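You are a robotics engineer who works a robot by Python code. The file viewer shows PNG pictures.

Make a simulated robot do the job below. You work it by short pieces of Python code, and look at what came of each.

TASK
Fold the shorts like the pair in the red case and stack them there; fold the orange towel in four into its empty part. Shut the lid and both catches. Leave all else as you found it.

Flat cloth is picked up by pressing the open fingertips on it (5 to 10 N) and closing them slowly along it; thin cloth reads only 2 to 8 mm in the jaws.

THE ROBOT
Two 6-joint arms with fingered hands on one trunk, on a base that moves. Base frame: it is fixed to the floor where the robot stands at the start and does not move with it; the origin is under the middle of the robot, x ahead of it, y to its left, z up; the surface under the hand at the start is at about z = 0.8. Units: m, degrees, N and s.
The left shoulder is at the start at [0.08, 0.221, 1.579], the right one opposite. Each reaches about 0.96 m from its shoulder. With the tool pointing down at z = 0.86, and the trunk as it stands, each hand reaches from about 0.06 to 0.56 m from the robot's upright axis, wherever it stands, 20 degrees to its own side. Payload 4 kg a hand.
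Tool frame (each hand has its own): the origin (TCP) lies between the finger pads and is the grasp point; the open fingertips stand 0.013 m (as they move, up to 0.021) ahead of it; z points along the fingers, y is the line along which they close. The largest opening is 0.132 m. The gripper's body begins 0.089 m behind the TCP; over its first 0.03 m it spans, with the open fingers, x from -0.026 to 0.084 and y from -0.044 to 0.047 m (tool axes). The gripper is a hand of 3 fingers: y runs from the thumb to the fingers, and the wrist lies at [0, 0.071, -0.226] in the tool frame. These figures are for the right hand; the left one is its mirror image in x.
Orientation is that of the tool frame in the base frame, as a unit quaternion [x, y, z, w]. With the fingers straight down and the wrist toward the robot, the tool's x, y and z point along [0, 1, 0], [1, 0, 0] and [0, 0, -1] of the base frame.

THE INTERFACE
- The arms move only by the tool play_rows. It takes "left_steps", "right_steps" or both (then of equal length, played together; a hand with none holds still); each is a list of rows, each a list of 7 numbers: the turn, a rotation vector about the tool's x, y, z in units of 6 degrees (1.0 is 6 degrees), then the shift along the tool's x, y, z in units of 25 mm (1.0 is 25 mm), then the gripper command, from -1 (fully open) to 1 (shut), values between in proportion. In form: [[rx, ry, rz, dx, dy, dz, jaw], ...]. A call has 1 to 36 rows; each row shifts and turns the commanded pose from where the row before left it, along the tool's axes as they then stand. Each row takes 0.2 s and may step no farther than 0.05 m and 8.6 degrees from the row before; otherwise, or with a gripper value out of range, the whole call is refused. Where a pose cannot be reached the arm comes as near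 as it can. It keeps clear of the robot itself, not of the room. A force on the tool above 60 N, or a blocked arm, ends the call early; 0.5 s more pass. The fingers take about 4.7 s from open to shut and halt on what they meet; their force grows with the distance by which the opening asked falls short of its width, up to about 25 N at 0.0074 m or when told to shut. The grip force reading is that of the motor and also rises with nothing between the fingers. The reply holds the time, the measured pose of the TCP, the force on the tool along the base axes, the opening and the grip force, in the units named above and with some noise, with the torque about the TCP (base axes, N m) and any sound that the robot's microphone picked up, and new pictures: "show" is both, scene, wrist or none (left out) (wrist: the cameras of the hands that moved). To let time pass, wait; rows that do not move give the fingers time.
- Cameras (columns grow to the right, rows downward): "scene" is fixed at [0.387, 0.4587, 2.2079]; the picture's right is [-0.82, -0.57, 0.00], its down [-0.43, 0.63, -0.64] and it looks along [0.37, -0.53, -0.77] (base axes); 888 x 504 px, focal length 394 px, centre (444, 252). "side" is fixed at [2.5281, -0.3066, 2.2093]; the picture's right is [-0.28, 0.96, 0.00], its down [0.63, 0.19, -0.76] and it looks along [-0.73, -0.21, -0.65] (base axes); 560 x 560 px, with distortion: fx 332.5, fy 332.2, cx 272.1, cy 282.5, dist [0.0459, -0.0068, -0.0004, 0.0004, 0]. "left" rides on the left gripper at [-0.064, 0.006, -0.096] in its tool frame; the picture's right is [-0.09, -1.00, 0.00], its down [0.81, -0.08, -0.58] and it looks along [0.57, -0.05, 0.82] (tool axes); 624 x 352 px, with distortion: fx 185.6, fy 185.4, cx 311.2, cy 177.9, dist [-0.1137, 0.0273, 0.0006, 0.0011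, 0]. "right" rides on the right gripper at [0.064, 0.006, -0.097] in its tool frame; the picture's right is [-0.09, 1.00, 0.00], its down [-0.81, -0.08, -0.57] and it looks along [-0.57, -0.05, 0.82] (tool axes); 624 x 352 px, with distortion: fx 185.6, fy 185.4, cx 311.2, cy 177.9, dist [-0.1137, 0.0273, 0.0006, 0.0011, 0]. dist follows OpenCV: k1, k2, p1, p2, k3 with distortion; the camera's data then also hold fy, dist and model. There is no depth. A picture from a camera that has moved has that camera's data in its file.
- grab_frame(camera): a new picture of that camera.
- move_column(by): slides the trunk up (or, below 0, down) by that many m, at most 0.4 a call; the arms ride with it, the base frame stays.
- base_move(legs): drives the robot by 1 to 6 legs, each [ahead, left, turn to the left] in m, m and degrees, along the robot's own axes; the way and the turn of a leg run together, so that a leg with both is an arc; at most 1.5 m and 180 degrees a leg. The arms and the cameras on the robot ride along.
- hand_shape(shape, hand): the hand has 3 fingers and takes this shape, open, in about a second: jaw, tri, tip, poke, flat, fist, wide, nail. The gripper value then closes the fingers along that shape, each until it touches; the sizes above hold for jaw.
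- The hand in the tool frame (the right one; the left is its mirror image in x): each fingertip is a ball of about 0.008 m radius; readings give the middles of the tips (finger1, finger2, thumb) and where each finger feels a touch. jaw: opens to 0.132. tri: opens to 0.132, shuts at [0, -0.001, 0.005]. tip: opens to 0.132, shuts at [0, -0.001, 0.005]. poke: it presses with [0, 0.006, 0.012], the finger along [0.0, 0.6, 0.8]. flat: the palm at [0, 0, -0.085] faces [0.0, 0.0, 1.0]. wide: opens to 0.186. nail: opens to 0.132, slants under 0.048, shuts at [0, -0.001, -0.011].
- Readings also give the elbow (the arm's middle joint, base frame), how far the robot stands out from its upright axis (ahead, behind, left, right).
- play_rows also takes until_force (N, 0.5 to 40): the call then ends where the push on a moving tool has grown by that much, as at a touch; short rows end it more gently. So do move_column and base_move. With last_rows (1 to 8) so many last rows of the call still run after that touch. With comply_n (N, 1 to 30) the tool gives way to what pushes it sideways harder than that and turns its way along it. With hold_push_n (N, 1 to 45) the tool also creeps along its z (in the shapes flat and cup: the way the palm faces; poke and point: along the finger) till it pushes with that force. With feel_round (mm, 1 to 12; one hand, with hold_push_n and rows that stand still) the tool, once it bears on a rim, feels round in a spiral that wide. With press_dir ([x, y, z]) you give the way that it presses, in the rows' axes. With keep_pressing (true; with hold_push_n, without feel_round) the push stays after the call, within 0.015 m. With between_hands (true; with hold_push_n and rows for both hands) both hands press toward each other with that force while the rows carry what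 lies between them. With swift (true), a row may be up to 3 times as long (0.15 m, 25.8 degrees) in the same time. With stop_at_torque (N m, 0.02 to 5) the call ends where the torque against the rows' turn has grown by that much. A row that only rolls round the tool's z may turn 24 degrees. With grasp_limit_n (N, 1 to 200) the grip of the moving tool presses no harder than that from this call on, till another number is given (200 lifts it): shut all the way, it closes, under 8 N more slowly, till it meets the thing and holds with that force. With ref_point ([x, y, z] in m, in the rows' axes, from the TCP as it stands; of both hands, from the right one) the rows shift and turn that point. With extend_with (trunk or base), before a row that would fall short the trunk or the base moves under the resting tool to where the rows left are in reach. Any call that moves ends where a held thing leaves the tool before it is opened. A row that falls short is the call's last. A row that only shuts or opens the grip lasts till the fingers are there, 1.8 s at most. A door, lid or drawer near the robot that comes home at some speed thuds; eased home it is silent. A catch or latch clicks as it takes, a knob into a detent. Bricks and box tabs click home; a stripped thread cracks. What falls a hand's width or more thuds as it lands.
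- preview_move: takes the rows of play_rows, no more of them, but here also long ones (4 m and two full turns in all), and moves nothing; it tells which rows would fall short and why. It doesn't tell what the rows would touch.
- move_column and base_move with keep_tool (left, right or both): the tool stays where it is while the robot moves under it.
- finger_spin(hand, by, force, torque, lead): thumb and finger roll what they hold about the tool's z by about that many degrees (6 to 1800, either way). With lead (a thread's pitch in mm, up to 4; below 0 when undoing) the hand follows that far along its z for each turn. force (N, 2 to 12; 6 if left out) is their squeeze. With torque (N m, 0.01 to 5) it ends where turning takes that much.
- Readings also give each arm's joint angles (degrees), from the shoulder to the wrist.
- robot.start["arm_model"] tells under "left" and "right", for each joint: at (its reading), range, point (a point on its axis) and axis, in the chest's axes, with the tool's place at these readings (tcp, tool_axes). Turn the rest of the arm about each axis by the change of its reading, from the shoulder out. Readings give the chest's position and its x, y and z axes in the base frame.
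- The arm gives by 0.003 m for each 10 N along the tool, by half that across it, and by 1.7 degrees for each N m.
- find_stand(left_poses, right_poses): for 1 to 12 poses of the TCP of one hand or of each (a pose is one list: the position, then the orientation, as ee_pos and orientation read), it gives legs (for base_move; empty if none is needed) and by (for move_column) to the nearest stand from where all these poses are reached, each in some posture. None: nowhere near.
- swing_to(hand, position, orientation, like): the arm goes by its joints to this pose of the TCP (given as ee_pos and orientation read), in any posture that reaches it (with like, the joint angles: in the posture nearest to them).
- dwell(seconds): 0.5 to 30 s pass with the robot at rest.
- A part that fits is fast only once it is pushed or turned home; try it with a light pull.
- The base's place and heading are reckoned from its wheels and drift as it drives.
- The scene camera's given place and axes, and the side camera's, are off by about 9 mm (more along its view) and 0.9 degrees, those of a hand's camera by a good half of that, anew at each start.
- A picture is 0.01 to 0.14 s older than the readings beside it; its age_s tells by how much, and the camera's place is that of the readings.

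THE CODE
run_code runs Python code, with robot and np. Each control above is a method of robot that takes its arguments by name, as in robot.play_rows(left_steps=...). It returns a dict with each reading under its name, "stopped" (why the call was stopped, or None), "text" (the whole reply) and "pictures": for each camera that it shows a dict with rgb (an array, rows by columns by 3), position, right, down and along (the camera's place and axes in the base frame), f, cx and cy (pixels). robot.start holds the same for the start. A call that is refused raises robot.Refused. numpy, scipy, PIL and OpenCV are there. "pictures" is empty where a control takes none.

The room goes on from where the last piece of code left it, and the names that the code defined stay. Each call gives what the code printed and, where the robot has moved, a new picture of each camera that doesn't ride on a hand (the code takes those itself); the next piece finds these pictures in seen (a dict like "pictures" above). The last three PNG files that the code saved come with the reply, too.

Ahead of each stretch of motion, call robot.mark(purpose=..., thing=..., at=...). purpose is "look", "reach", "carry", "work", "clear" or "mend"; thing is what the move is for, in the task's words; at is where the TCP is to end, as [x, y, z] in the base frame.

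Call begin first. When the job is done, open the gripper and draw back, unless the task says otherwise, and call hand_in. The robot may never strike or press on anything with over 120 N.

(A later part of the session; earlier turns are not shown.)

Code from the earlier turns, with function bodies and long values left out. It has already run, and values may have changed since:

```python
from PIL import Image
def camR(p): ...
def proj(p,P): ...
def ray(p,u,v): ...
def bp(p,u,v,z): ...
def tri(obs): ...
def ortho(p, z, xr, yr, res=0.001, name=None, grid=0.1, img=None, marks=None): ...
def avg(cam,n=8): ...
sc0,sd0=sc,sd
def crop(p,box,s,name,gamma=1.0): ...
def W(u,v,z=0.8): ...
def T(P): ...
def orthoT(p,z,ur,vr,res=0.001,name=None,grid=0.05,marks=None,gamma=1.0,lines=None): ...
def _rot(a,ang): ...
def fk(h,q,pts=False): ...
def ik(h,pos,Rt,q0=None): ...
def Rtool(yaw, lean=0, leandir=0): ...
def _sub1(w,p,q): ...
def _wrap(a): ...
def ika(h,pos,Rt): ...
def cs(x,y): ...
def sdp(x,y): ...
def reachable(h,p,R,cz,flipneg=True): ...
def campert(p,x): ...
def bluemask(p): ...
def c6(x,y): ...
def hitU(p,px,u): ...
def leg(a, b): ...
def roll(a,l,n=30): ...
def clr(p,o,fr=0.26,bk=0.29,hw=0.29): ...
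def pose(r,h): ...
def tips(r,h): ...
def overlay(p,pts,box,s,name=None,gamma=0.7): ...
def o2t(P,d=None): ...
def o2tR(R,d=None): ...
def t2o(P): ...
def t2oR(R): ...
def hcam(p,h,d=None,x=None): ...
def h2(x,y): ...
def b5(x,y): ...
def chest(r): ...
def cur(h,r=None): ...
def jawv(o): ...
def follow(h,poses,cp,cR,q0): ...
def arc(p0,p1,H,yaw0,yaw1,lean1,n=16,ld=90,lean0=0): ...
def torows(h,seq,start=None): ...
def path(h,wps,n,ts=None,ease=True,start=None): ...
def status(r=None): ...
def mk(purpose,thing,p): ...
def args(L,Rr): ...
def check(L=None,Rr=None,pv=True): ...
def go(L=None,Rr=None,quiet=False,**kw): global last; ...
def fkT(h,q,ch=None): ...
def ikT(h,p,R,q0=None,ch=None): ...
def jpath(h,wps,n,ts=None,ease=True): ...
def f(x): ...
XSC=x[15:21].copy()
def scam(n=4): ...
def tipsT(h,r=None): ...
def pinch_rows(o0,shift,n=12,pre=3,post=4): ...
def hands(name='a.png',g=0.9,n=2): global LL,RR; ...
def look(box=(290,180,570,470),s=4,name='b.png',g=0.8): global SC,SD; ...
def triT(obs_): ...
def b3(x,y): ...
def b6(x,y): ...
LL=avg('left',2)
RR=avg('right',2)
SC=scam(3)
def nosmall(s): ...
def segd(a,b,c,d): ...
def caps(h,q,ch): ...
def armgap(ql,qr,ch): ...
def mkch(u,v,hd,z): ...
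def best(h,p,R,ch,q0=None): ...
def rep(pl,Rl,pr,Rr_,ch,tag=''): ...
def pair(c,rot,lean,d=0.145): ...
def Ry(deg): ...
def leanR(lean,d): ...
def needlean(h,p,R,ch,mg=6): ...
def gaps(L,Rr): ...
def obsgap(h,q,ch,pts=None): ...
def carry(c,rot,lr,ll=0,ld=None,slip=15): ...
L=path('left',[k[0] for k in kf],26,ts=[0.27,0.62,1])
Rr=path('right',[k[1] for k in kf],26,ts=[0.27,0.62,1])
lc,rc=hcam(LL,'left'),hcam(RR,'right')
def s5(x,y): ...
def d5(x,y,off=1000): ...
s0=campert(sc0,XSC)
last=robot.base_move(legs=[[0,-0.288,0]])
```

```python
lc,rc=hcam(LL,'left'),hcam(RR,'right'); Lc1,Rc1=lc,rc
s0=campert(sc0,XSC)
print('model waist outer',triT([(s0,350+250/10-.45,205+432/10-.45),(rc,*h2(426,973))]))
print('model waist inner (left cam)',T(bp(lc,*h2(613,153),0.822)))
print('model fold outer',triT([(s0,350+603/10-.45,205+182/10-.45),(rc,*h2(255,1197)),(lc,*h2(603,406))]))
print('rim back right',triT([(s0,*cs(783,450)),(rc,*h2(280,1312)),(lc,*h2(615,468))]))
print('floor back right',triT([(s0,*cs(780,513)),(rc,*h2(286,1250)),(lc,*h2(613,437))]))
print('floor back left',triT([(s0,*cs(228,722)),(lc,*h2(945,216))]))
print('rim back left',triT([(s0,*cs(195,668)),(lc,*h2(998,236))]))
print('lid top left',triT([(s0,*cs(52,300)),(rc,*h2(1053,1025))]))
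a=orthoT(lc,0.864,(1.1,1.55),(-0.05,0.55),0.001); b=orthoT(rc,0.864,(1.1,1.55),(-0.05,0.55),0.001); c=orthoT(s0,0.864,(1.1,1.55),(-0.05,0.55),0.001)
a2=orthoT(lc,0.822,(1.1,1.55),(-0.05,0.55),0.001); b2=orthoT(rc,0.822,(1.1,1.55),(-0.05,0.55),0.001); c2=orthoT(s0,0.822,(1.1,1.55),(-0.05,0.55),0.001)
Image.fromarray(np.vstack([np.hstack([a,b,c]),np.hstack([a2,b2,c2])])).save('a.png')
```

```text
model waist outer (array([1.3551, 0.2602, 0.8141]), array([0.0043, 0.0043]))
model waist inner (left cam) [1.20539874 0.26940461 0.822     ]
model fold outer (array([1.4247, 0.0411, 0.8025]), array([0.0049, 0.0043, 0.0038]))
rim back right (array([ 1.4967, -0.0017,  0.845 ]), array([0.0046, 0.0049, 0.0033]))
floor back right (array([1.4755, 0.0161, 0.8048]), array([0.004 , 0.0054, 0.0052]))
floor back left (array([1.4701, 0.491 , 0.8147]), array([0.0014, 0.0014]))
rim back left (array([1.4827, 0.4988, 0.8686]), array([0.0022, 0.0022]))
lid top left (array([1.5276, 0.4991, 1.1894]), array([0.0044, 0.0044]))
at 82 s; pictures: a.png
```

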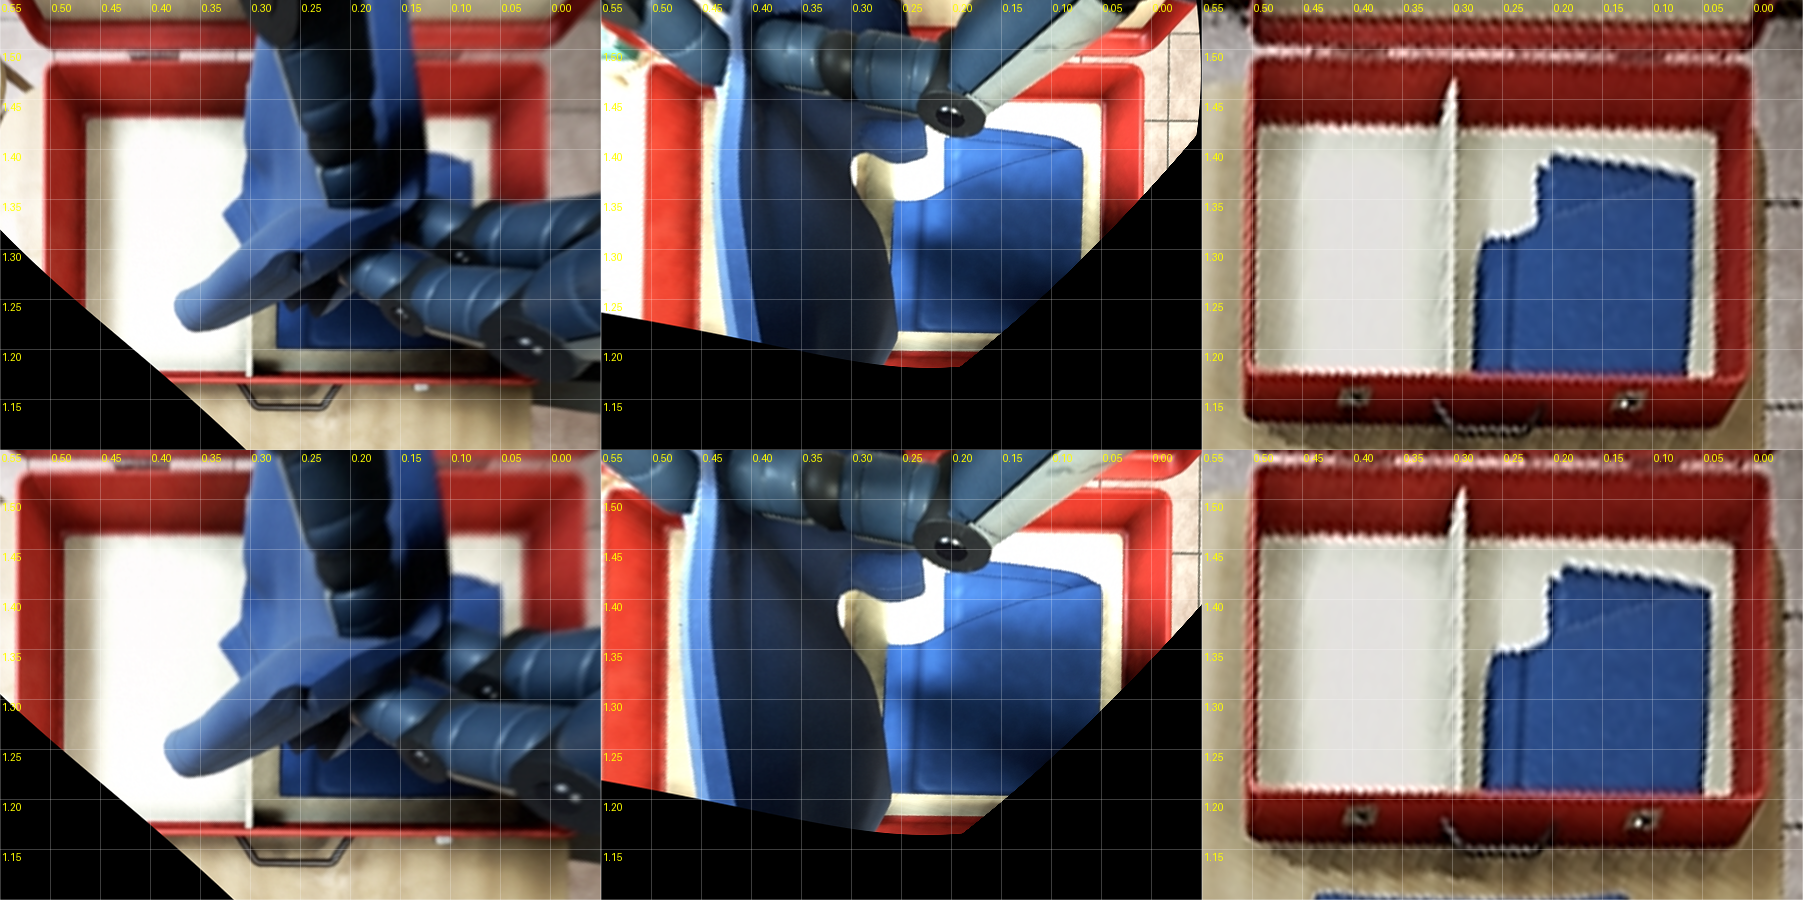

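```python
D=0.132
def lay(v,z,lr,u=1.306,slip=22): return carry((u,v,z),90,lr,0,88,slip)
kf=[lay(0.255,1.02,38),lay(0.226,0.98,34),lay(0.17,0.955,30)]
L=path('left',[k[0] for k in kf],16); Rr=path('right',[k[1] for k in kf],16)
check(L,Rr); print(gaps(L,Rr))
ch=chest(last); print([round(obsgap('right',q,ch),3) for q,m in follow('right',[(p,R) for p,R,o in Rr],*ch,last['right_joint angles'])][::3])
mk('carry','the shorts',L[-1][0])
go(L,Rr); look((320,170,460,310),7); hands()
```

```text
left margin [14, 14, 14, 15, 15, 15, 15, 16, 15, 15, 14, 14, 13, 12, 12, 11] maxstep mm 15 deg 0.1 dq 2.0 qend [-33.  -3.   0.  94.  12. -53. 161.]
right margin [12, 12, 12, 13, 14, 14, 15, 15, 16, 16, 16, 16, 17, 17, 16, 16] maxstep mm 15 deg 1.2 dq 2.0 qend [ -8. -13.   0. 106.  12. -99.  26.]
every row is in reach
[37, 36, 34, 33, 31, 30, 28, 27, 26, 25, 24, 24, 23, 22, 22, 22]
[np.float64(0.058), np.float64(0.054), np.float64(0.051), np.float64(0.05), np.float64(0.047), np.float64(0.046)]
t=85.9 stopped=None
left T[1.2389 0.1709 0.9552] y[-0.73 -0.69 -0.  ] z[ 0. -0. -1.] F[0.3 0.9 0. ] open 0.0115 gf 25.0 q[-33.7, -2.7, 0.0, 94.7, 11.9, -53.4, 161.6]
right T[1.3705 0.1685 0.9553] y[0.3  0.82 0.48] z[ 0.02  0.5  -0.86] F[-1.1  0.9 -1.9] open 0.0123 gf 25.1 q[-7.8, -14.0, 0.0, 106.1, 11.7, -98.3, 25.8]
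left joints allow a turn about the tool's z of: [110.0, 0.0]
right joints allow a turn about the tool's z of: [130.0, -200.0]
at 86 s; pictures: scene, side, b.png, a.png
```

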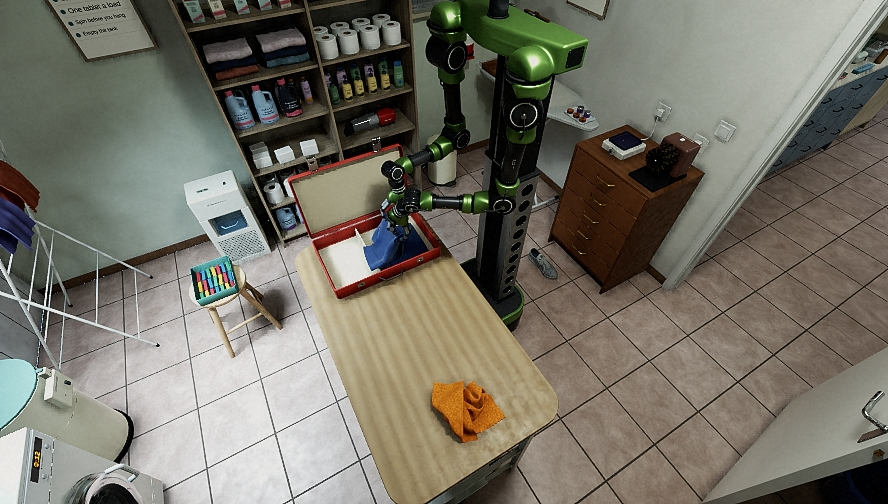

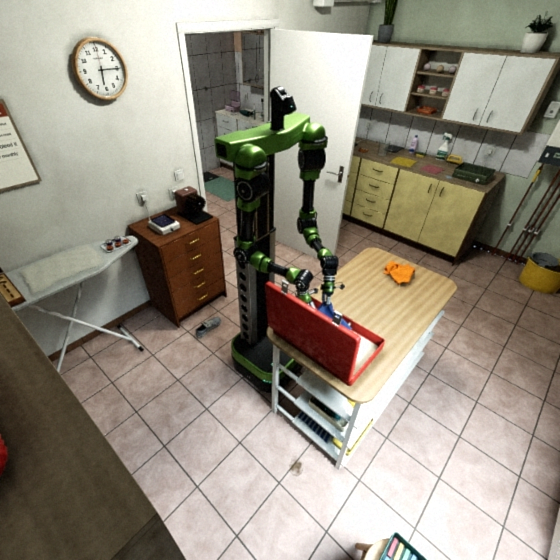

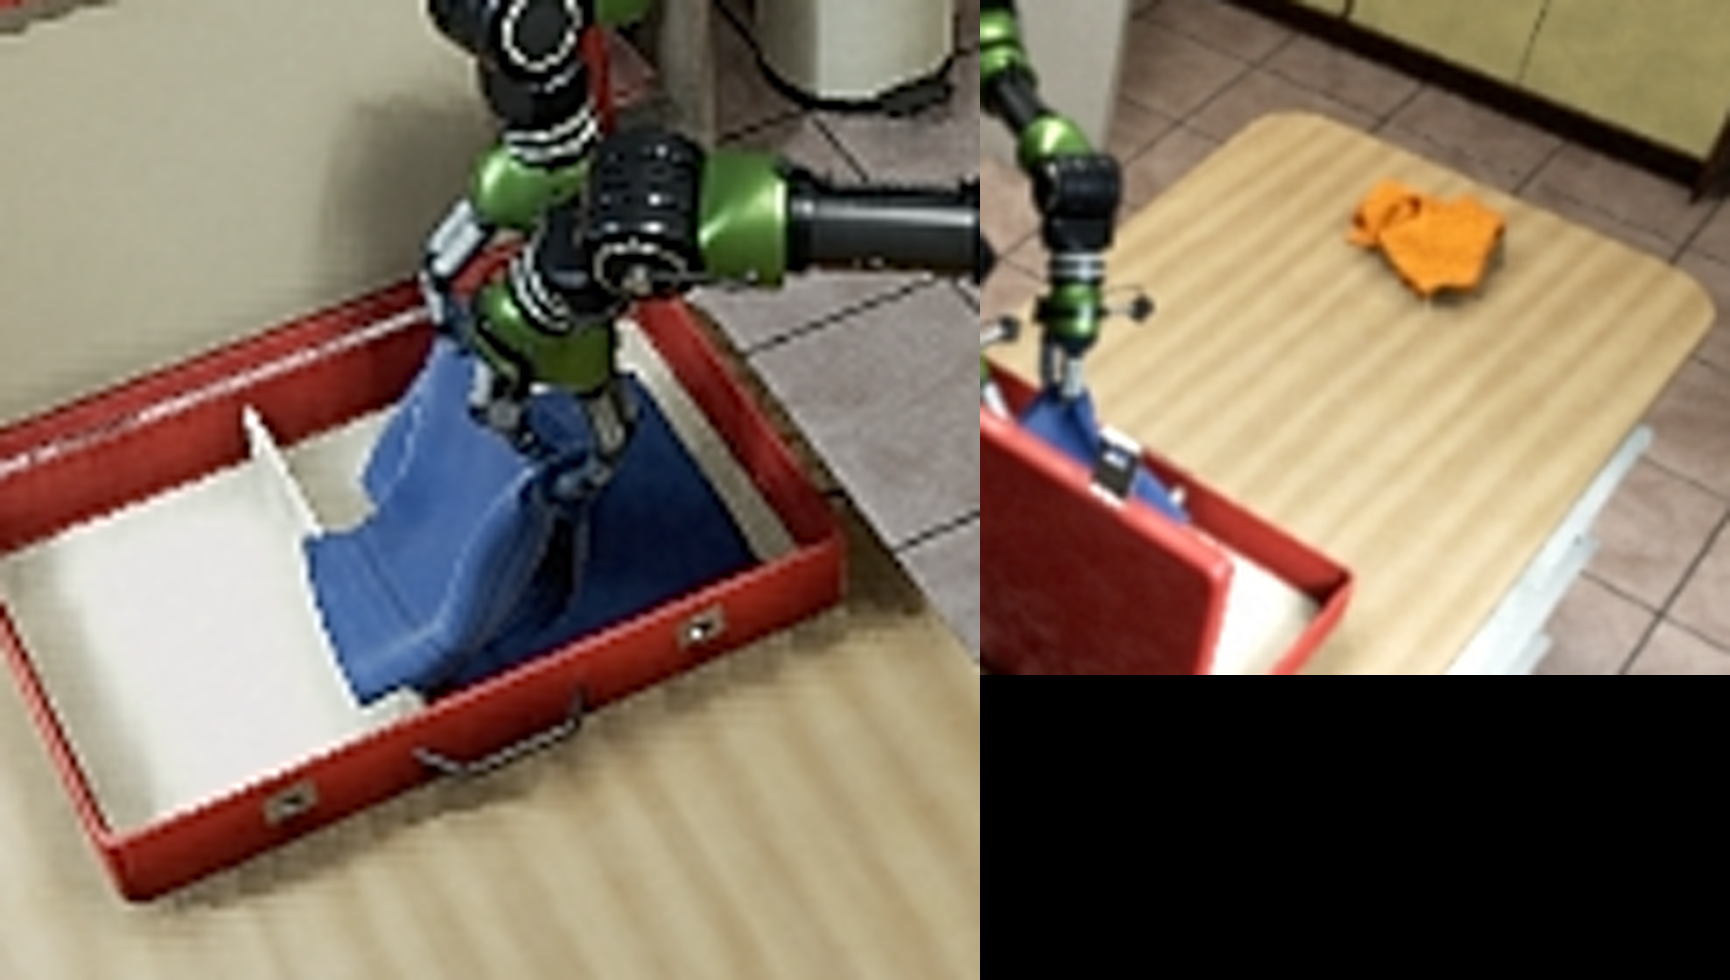

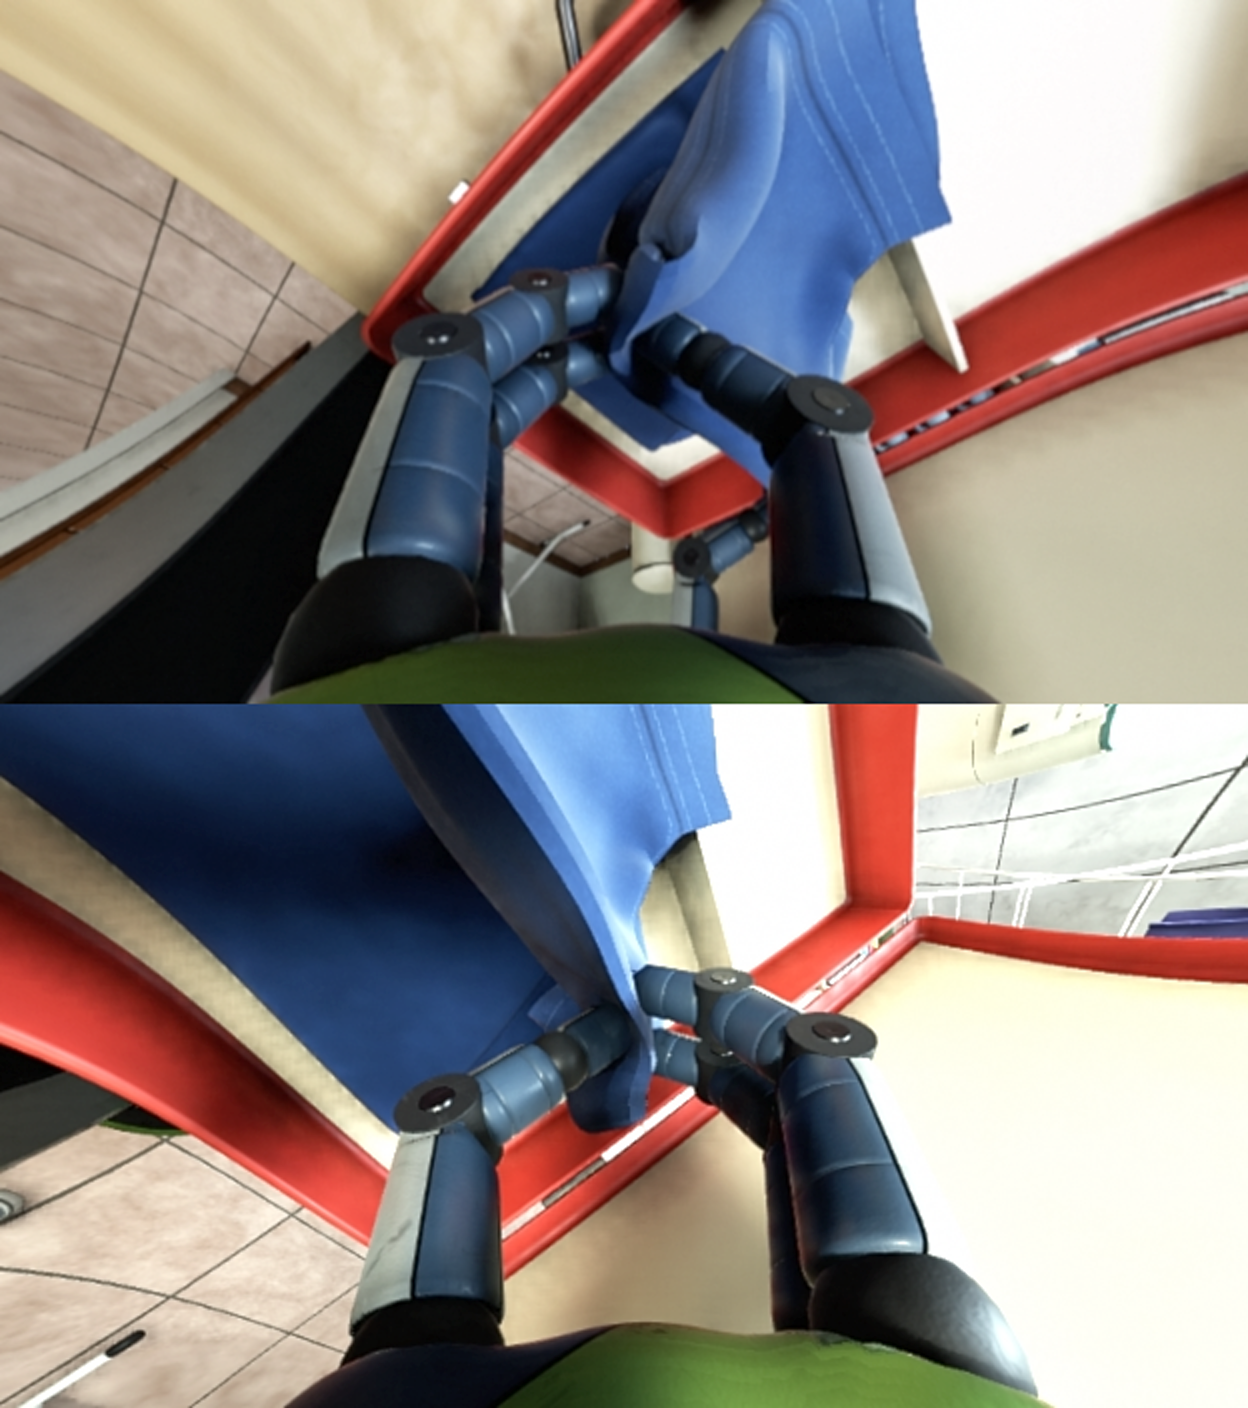

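```python
lc,rc=hcam(LL,'left'),hcam(RR,'right')
crop(RR,(180,70,360,230),6,'a.png',0.6); crop(SC,(355,205,430,275),14,'b.png',0.55); crop(LL,(270,40,460,230),5,'c.png',0.55)
print(T(bp(rc,*h2(528,1008),0.825)),T(bp(rc,*h2(547,1033),0.825)))
```

```text
[1.39014892 0.15842425 0.825     ] [1.41118871 0.15997206 0.825     ]
at 86 s; pictures: a.png, b.png, c.png
```

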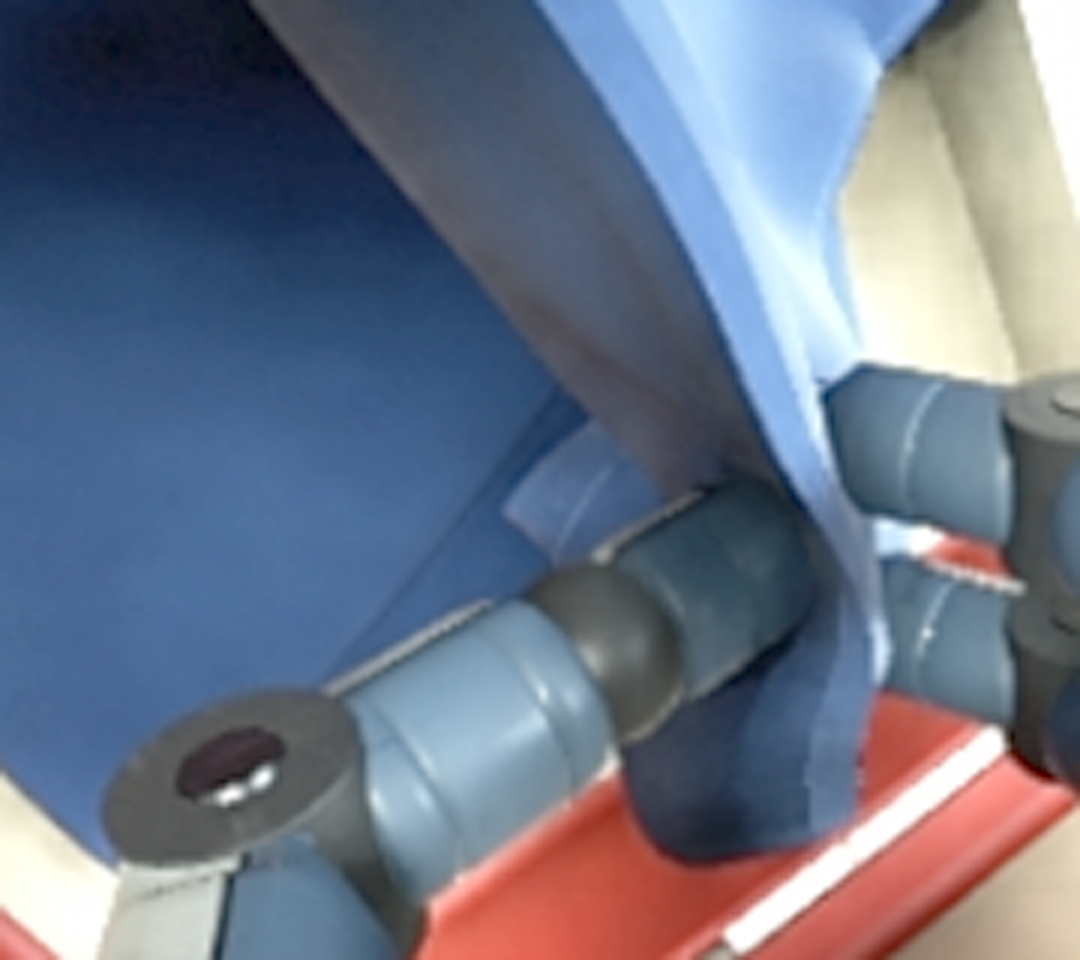

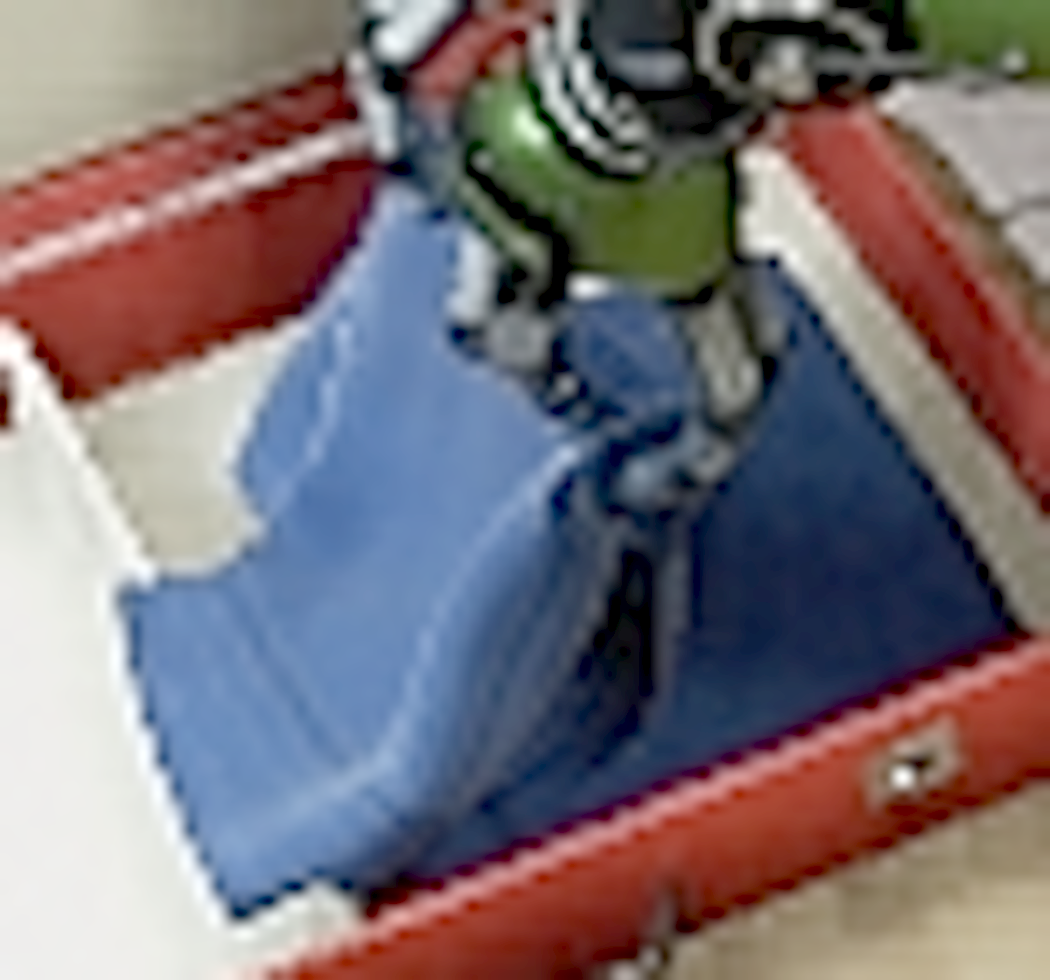

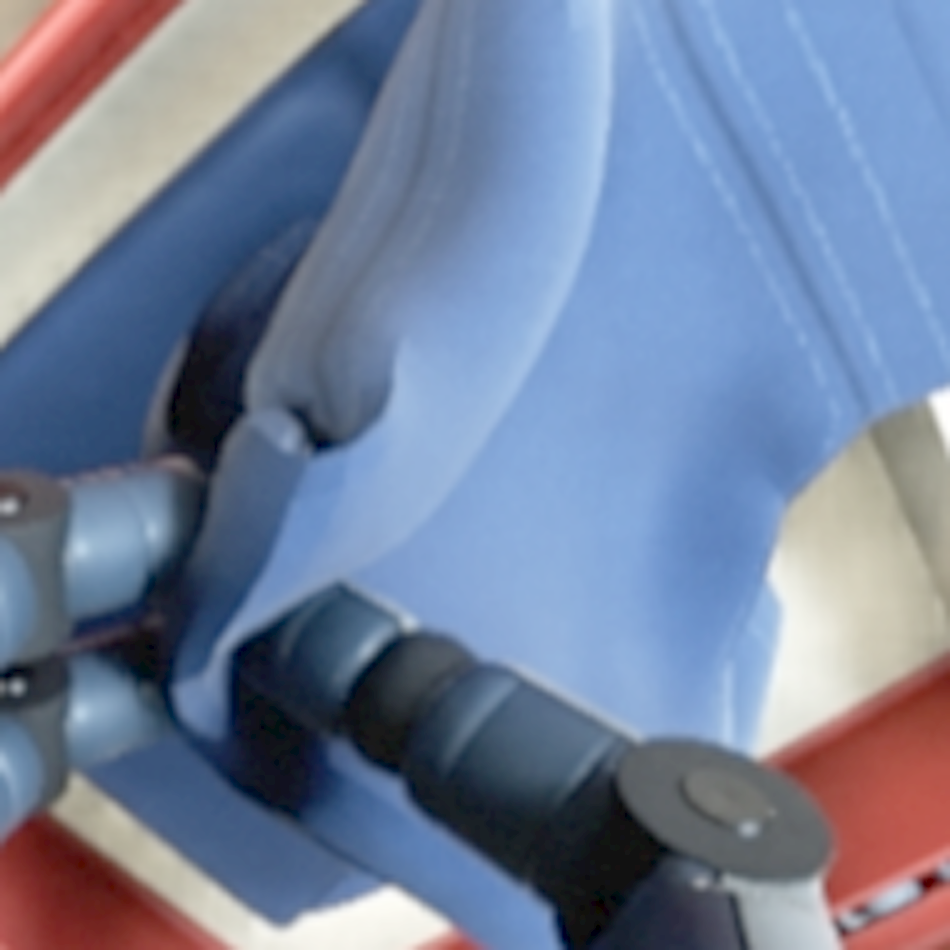

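```python
kf=[lay(0.235,1.035,38),lay(0.325,1.055,40),lay(0.345,1.0,36),lay(0.26,0.965,32),lay(0.185,0.928,27)]
L=path('left',[k[0] for k in kf],30); Rr=path('right',[k[1] for k in kf],30)
check(L,Rr); print(gaps(L,Rr))
ch=chest(last); print([round(float(obsgap('right',q,ch)),3) for q,m in follow('right',[(p,R) for p,R,o in Rr],*ch,last['right_joint angles'])][::3])
```

```text
left margin [11, 11, 11, 11, 11, 12, 12, 13, 13, 14, 15, 16, 18, 18, 20, 21, 23, 23, 23, 21, 20, 19, 18, 17, 17, 16, 15, 15, 14, 14] maxstep mm 24 deg 0.0 dq 5.0 qend [-32.   0.   0.  87.  14. -49. 158.]
right margin [16, 15, 14, 14, 13, 12, 12, 12, 12, 11, 11, 11, 11, 12, 12, 15, 17, 17, 17, 17, 16, 16, 16, 16, 16, 16, 16, 17, 17, 17] maxstep mm 24 deg 1.3 dq 5.0 qend [ -7.  -9.   0.  97.  12. -98.  24.]
every row is in reach
[22, 23, 24, 24, 25, 26, 27, 28, 29, 29, 30, 30, 30, 31, 29, 28, 27, 26, 25, 25, 24, 23, 23, 22, 22, 21, 21, 20, 20, 20]
[0.049, 0.053, 0.06, 0.051, 0.041, 0.039, 0.038, 0.039, 0.046, 0.044]
at 86 s; pictures: scene, side
```

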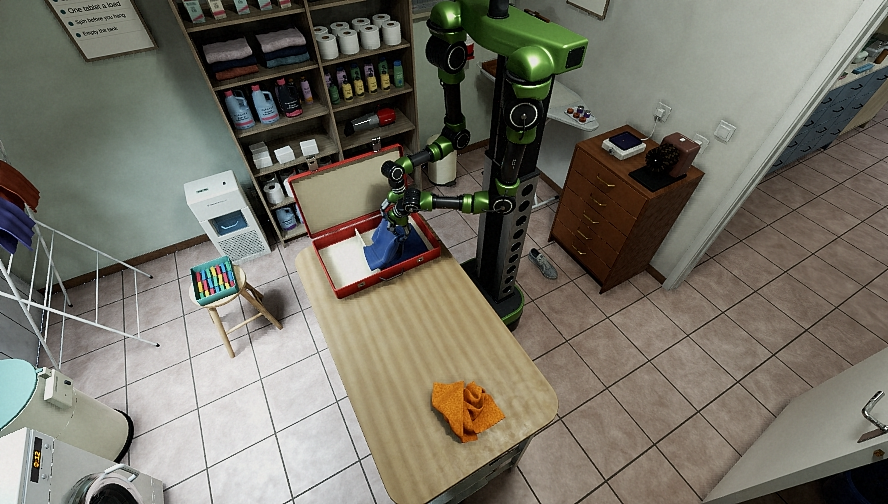

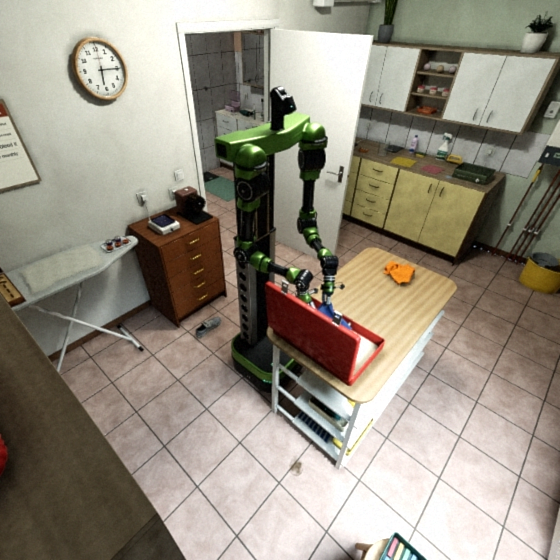

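```python
kf=[lay(0.24,1.04,38),lay(0.335,1.06,40),lay(0.36,0.998,36),lay(0.27,0.958,32),lay(0.175,0.92,27)]
L=path('left',[k[0] for k in kf],34); Rr=path('right',[k[1] for k in kf],34)
t=robot.preview_move(**args(L,Rr))['text']; print(t[:60]); assert t.startswith('every')
mk('mend','the shorts',L[-1][0])
go(L,Rr); look((320,170,460,310),7); hands(g=0.7)
```

```text
every row is in reach
left fingertips at the last pose, as n
t=94.1 stopped=None
left T[1.2395 0.1754 0.9203] y[-0.74 -0.68  0.  ] z[-0.  0. -1.] F[1.  0.6 0. ] open 0.0115 gf 24.7 q[-33.6, -1.4, 0.0, 87.5, 12.9, -47.8, 159.2]
right T[1.3718 0.1731 0.92  ] y[0.31 0.85 0.43] z[ 0.02  0.45 -0.89] F[-0.9  0.9 -1.6] open 0.0123 gf 25.0 q[-6.8, -10.7, 0.0, 97.8, 12.3, -97.0, 24.5]
left joints allow a turn about the tool's z of: [130.0, 0.0]
right joints allow a turn about the tool's z of: [130.0, -200.0]
at 94 s; pictures: scene, side, b.png, a.png
```

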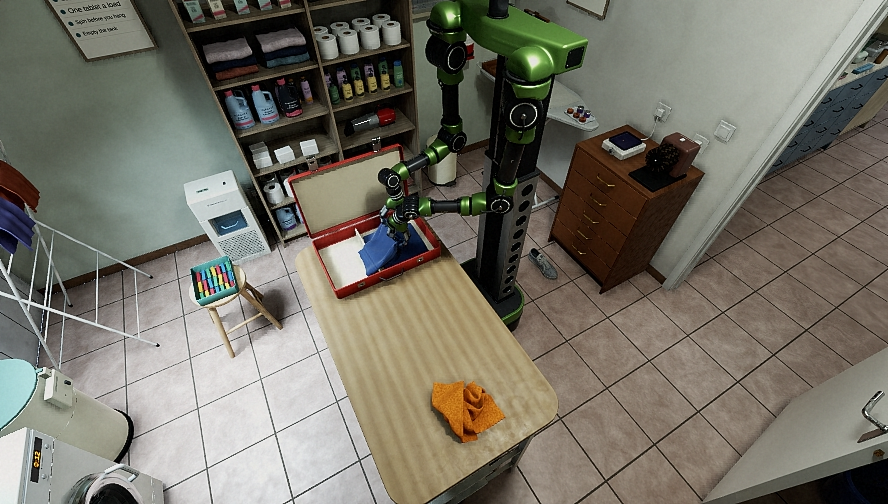

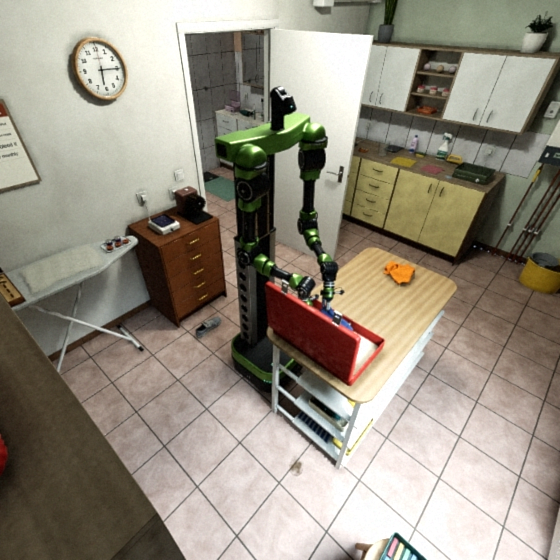

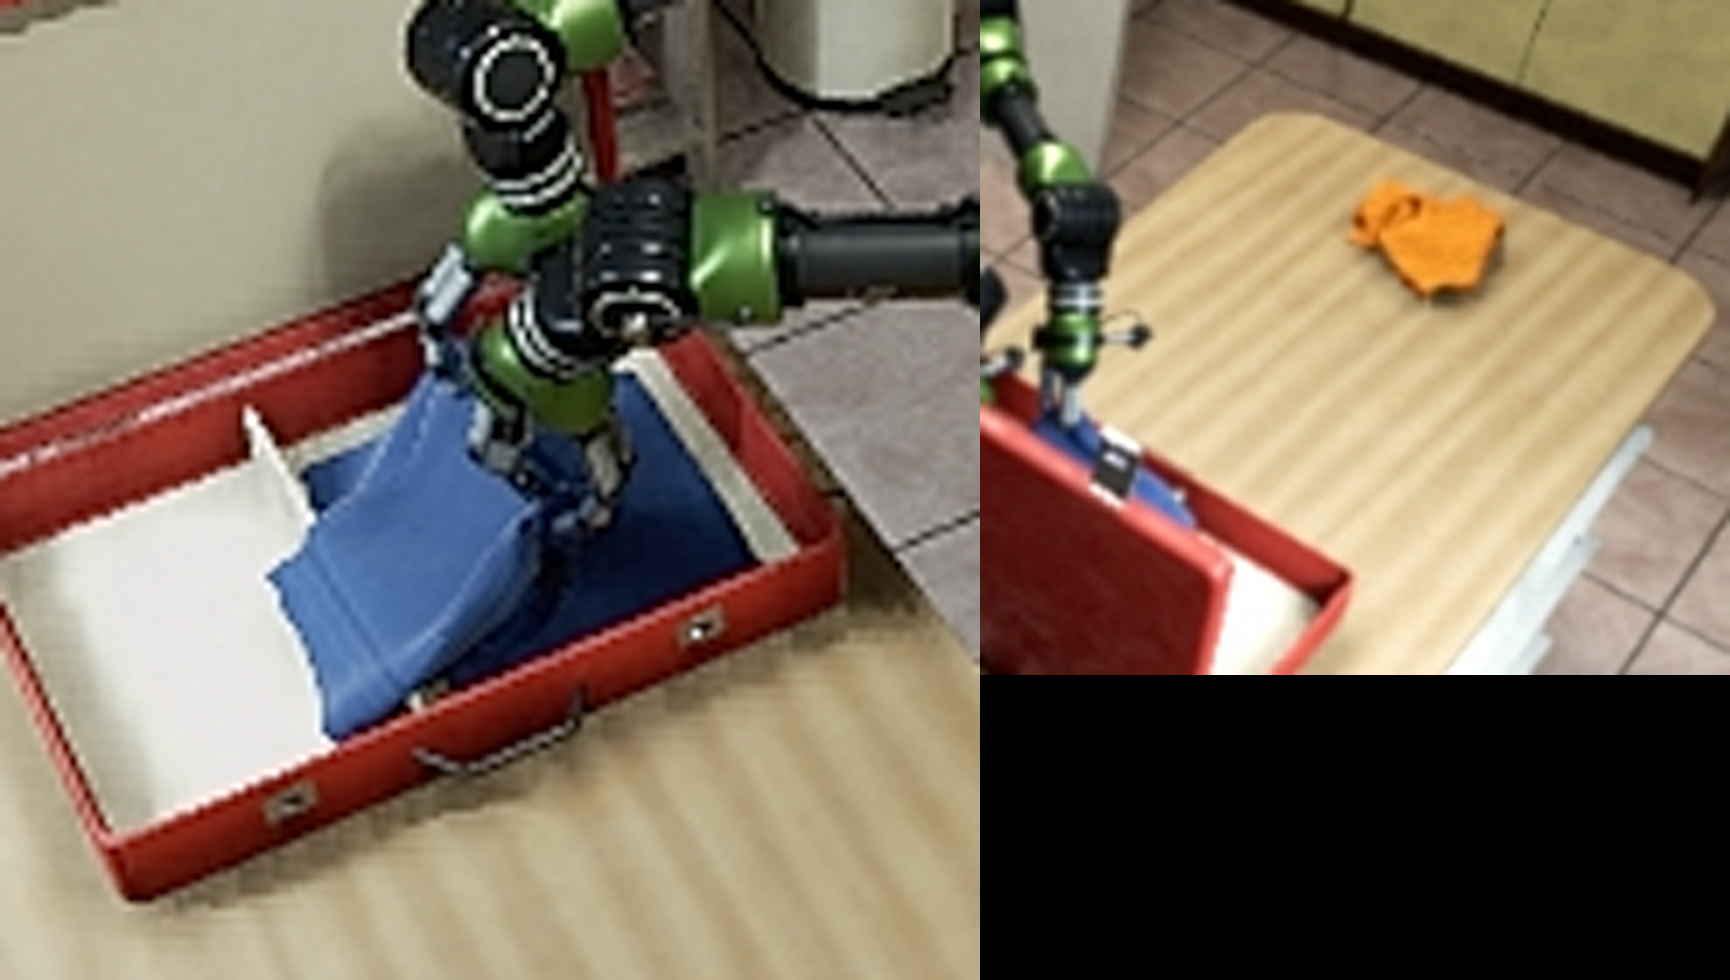

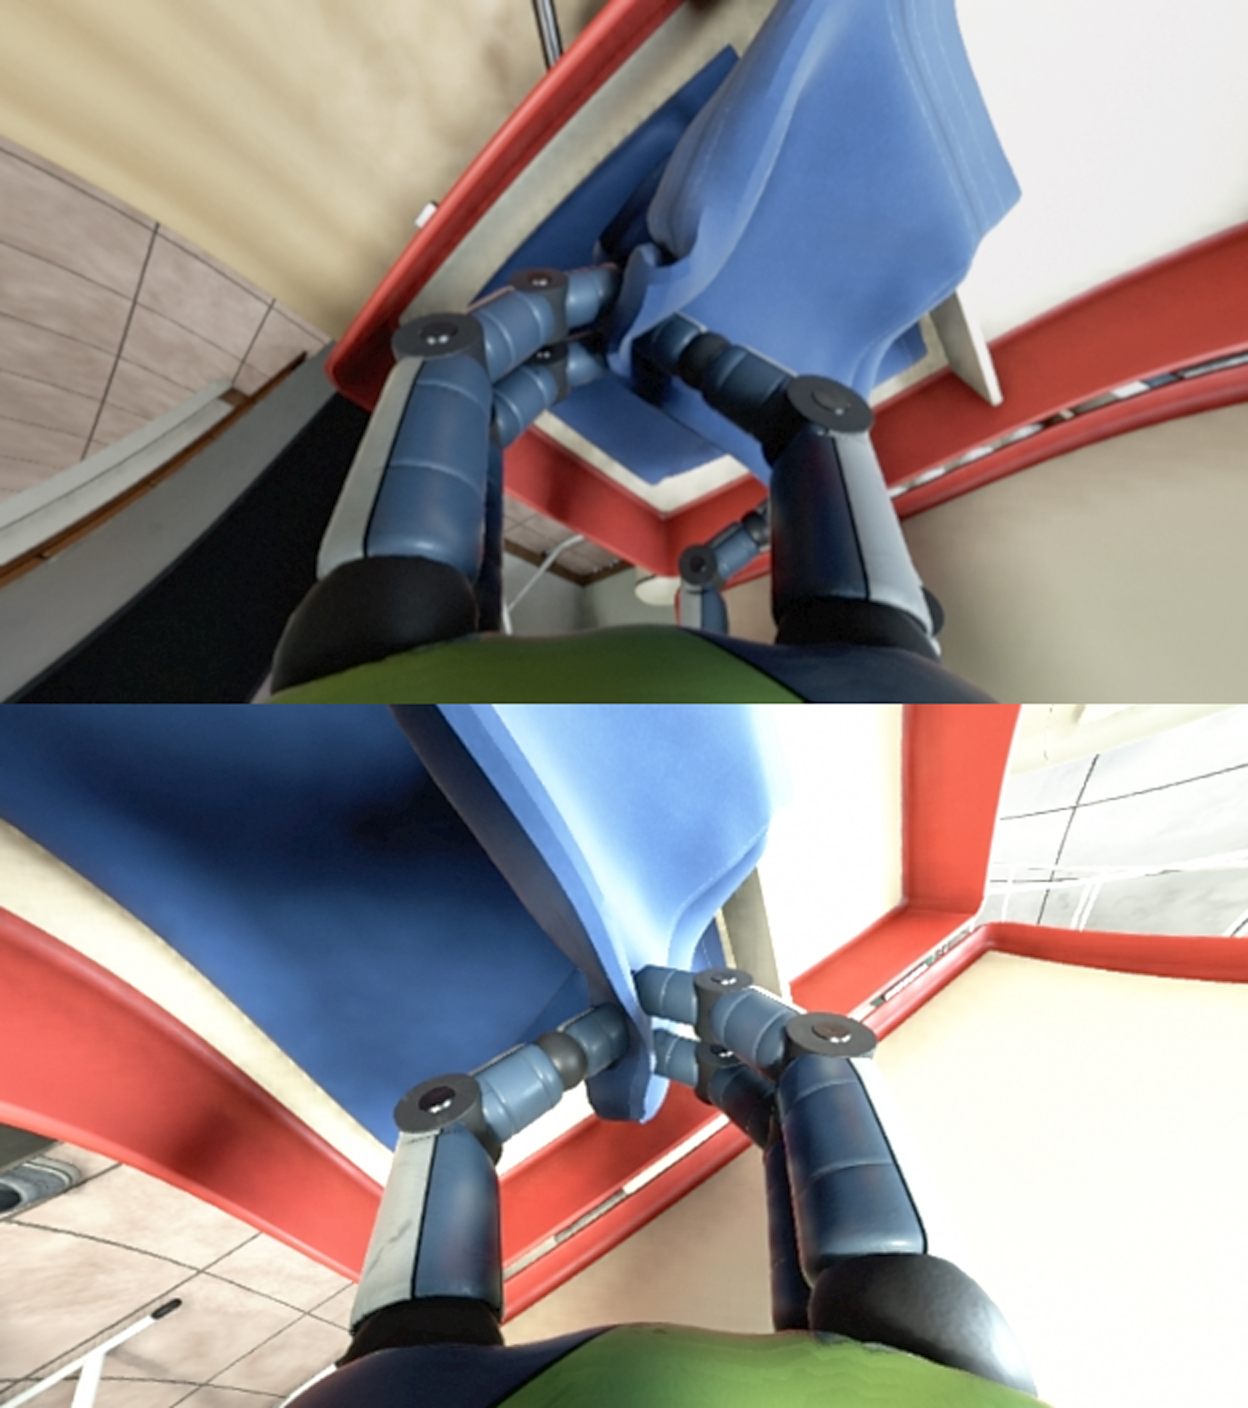

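```python
kf=[lay(0.12,0.878,23,slip=24),lay(0.072,0.85,18,slip=27)]
L=path('left',[k[0] for k in kf],12); Rr=path('right',[k[1] for k in kf],12)
check(L,Rr); print(gaps(L,Rr))
ch=chest(last); print([round(float(obsgap('right',q,ch)),3) for q,m in follow('right',[(p,R) for p,R,o in Rr],*ch,last['right_joint angles'])][::3])
t=robot.preview_move(**args(L,Rr))['text']; assert t.startswith('every')
mk('carry','the shorts',L[-1][0])
go(L,Rr); look((320,170,460,310),7); hands(g=0.7)
```

```text
left margin [13, 13, 13, 13, 12, 12, 12, 12, 11, 11, 11, 11] maxstep mm 13 deg 0.7 dq 1.0 qend [-43. -10.   0.  84.  12. -35. 161.]
right margin [18, 19, 19, 20, 21, 22, 22, 22, 22, 22, 22, 22] maxstep mm 13 deg 1.1 dq 1.0 qend [ -9. -17.   0.  92.  14. -93.  25.]
every row is in reach
[19, 19, 19, 18, 18, 18, 17, 16, 15, 14, 13, 12]
[0.042, 0.039, 0.036, 0.033]
t=97.1 stopped=None
left T[1.2403 0.0723 0.851 ] y[-0.79 -0.62 -0.  ] z[ 0.  0. -1.] F[0.4 2.2 0.8] open 0.0115 gf 24.8 q[-43.3, -10.6, 0.0, 84.5, 11.8, -34.7, 162.4]
right T[1.3721 0.0706 0.8503] y[0.31 0.9  0.3 ] z[ 0.01  0.31 -0.95] F[-0.1  1.3 -0.2] open 0.0115 gf 24.9 q[-8.9, -17.7, 0.0, 92.1, 14.4, -92.6, 25.2]
left joints allow a turn about the tool's z of: [200.0, 0.0]
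right joints allow a turn about the tool's z of: [130.0, -210.0]
at 97 s; pictures: scene, side, b.png, a.png
```

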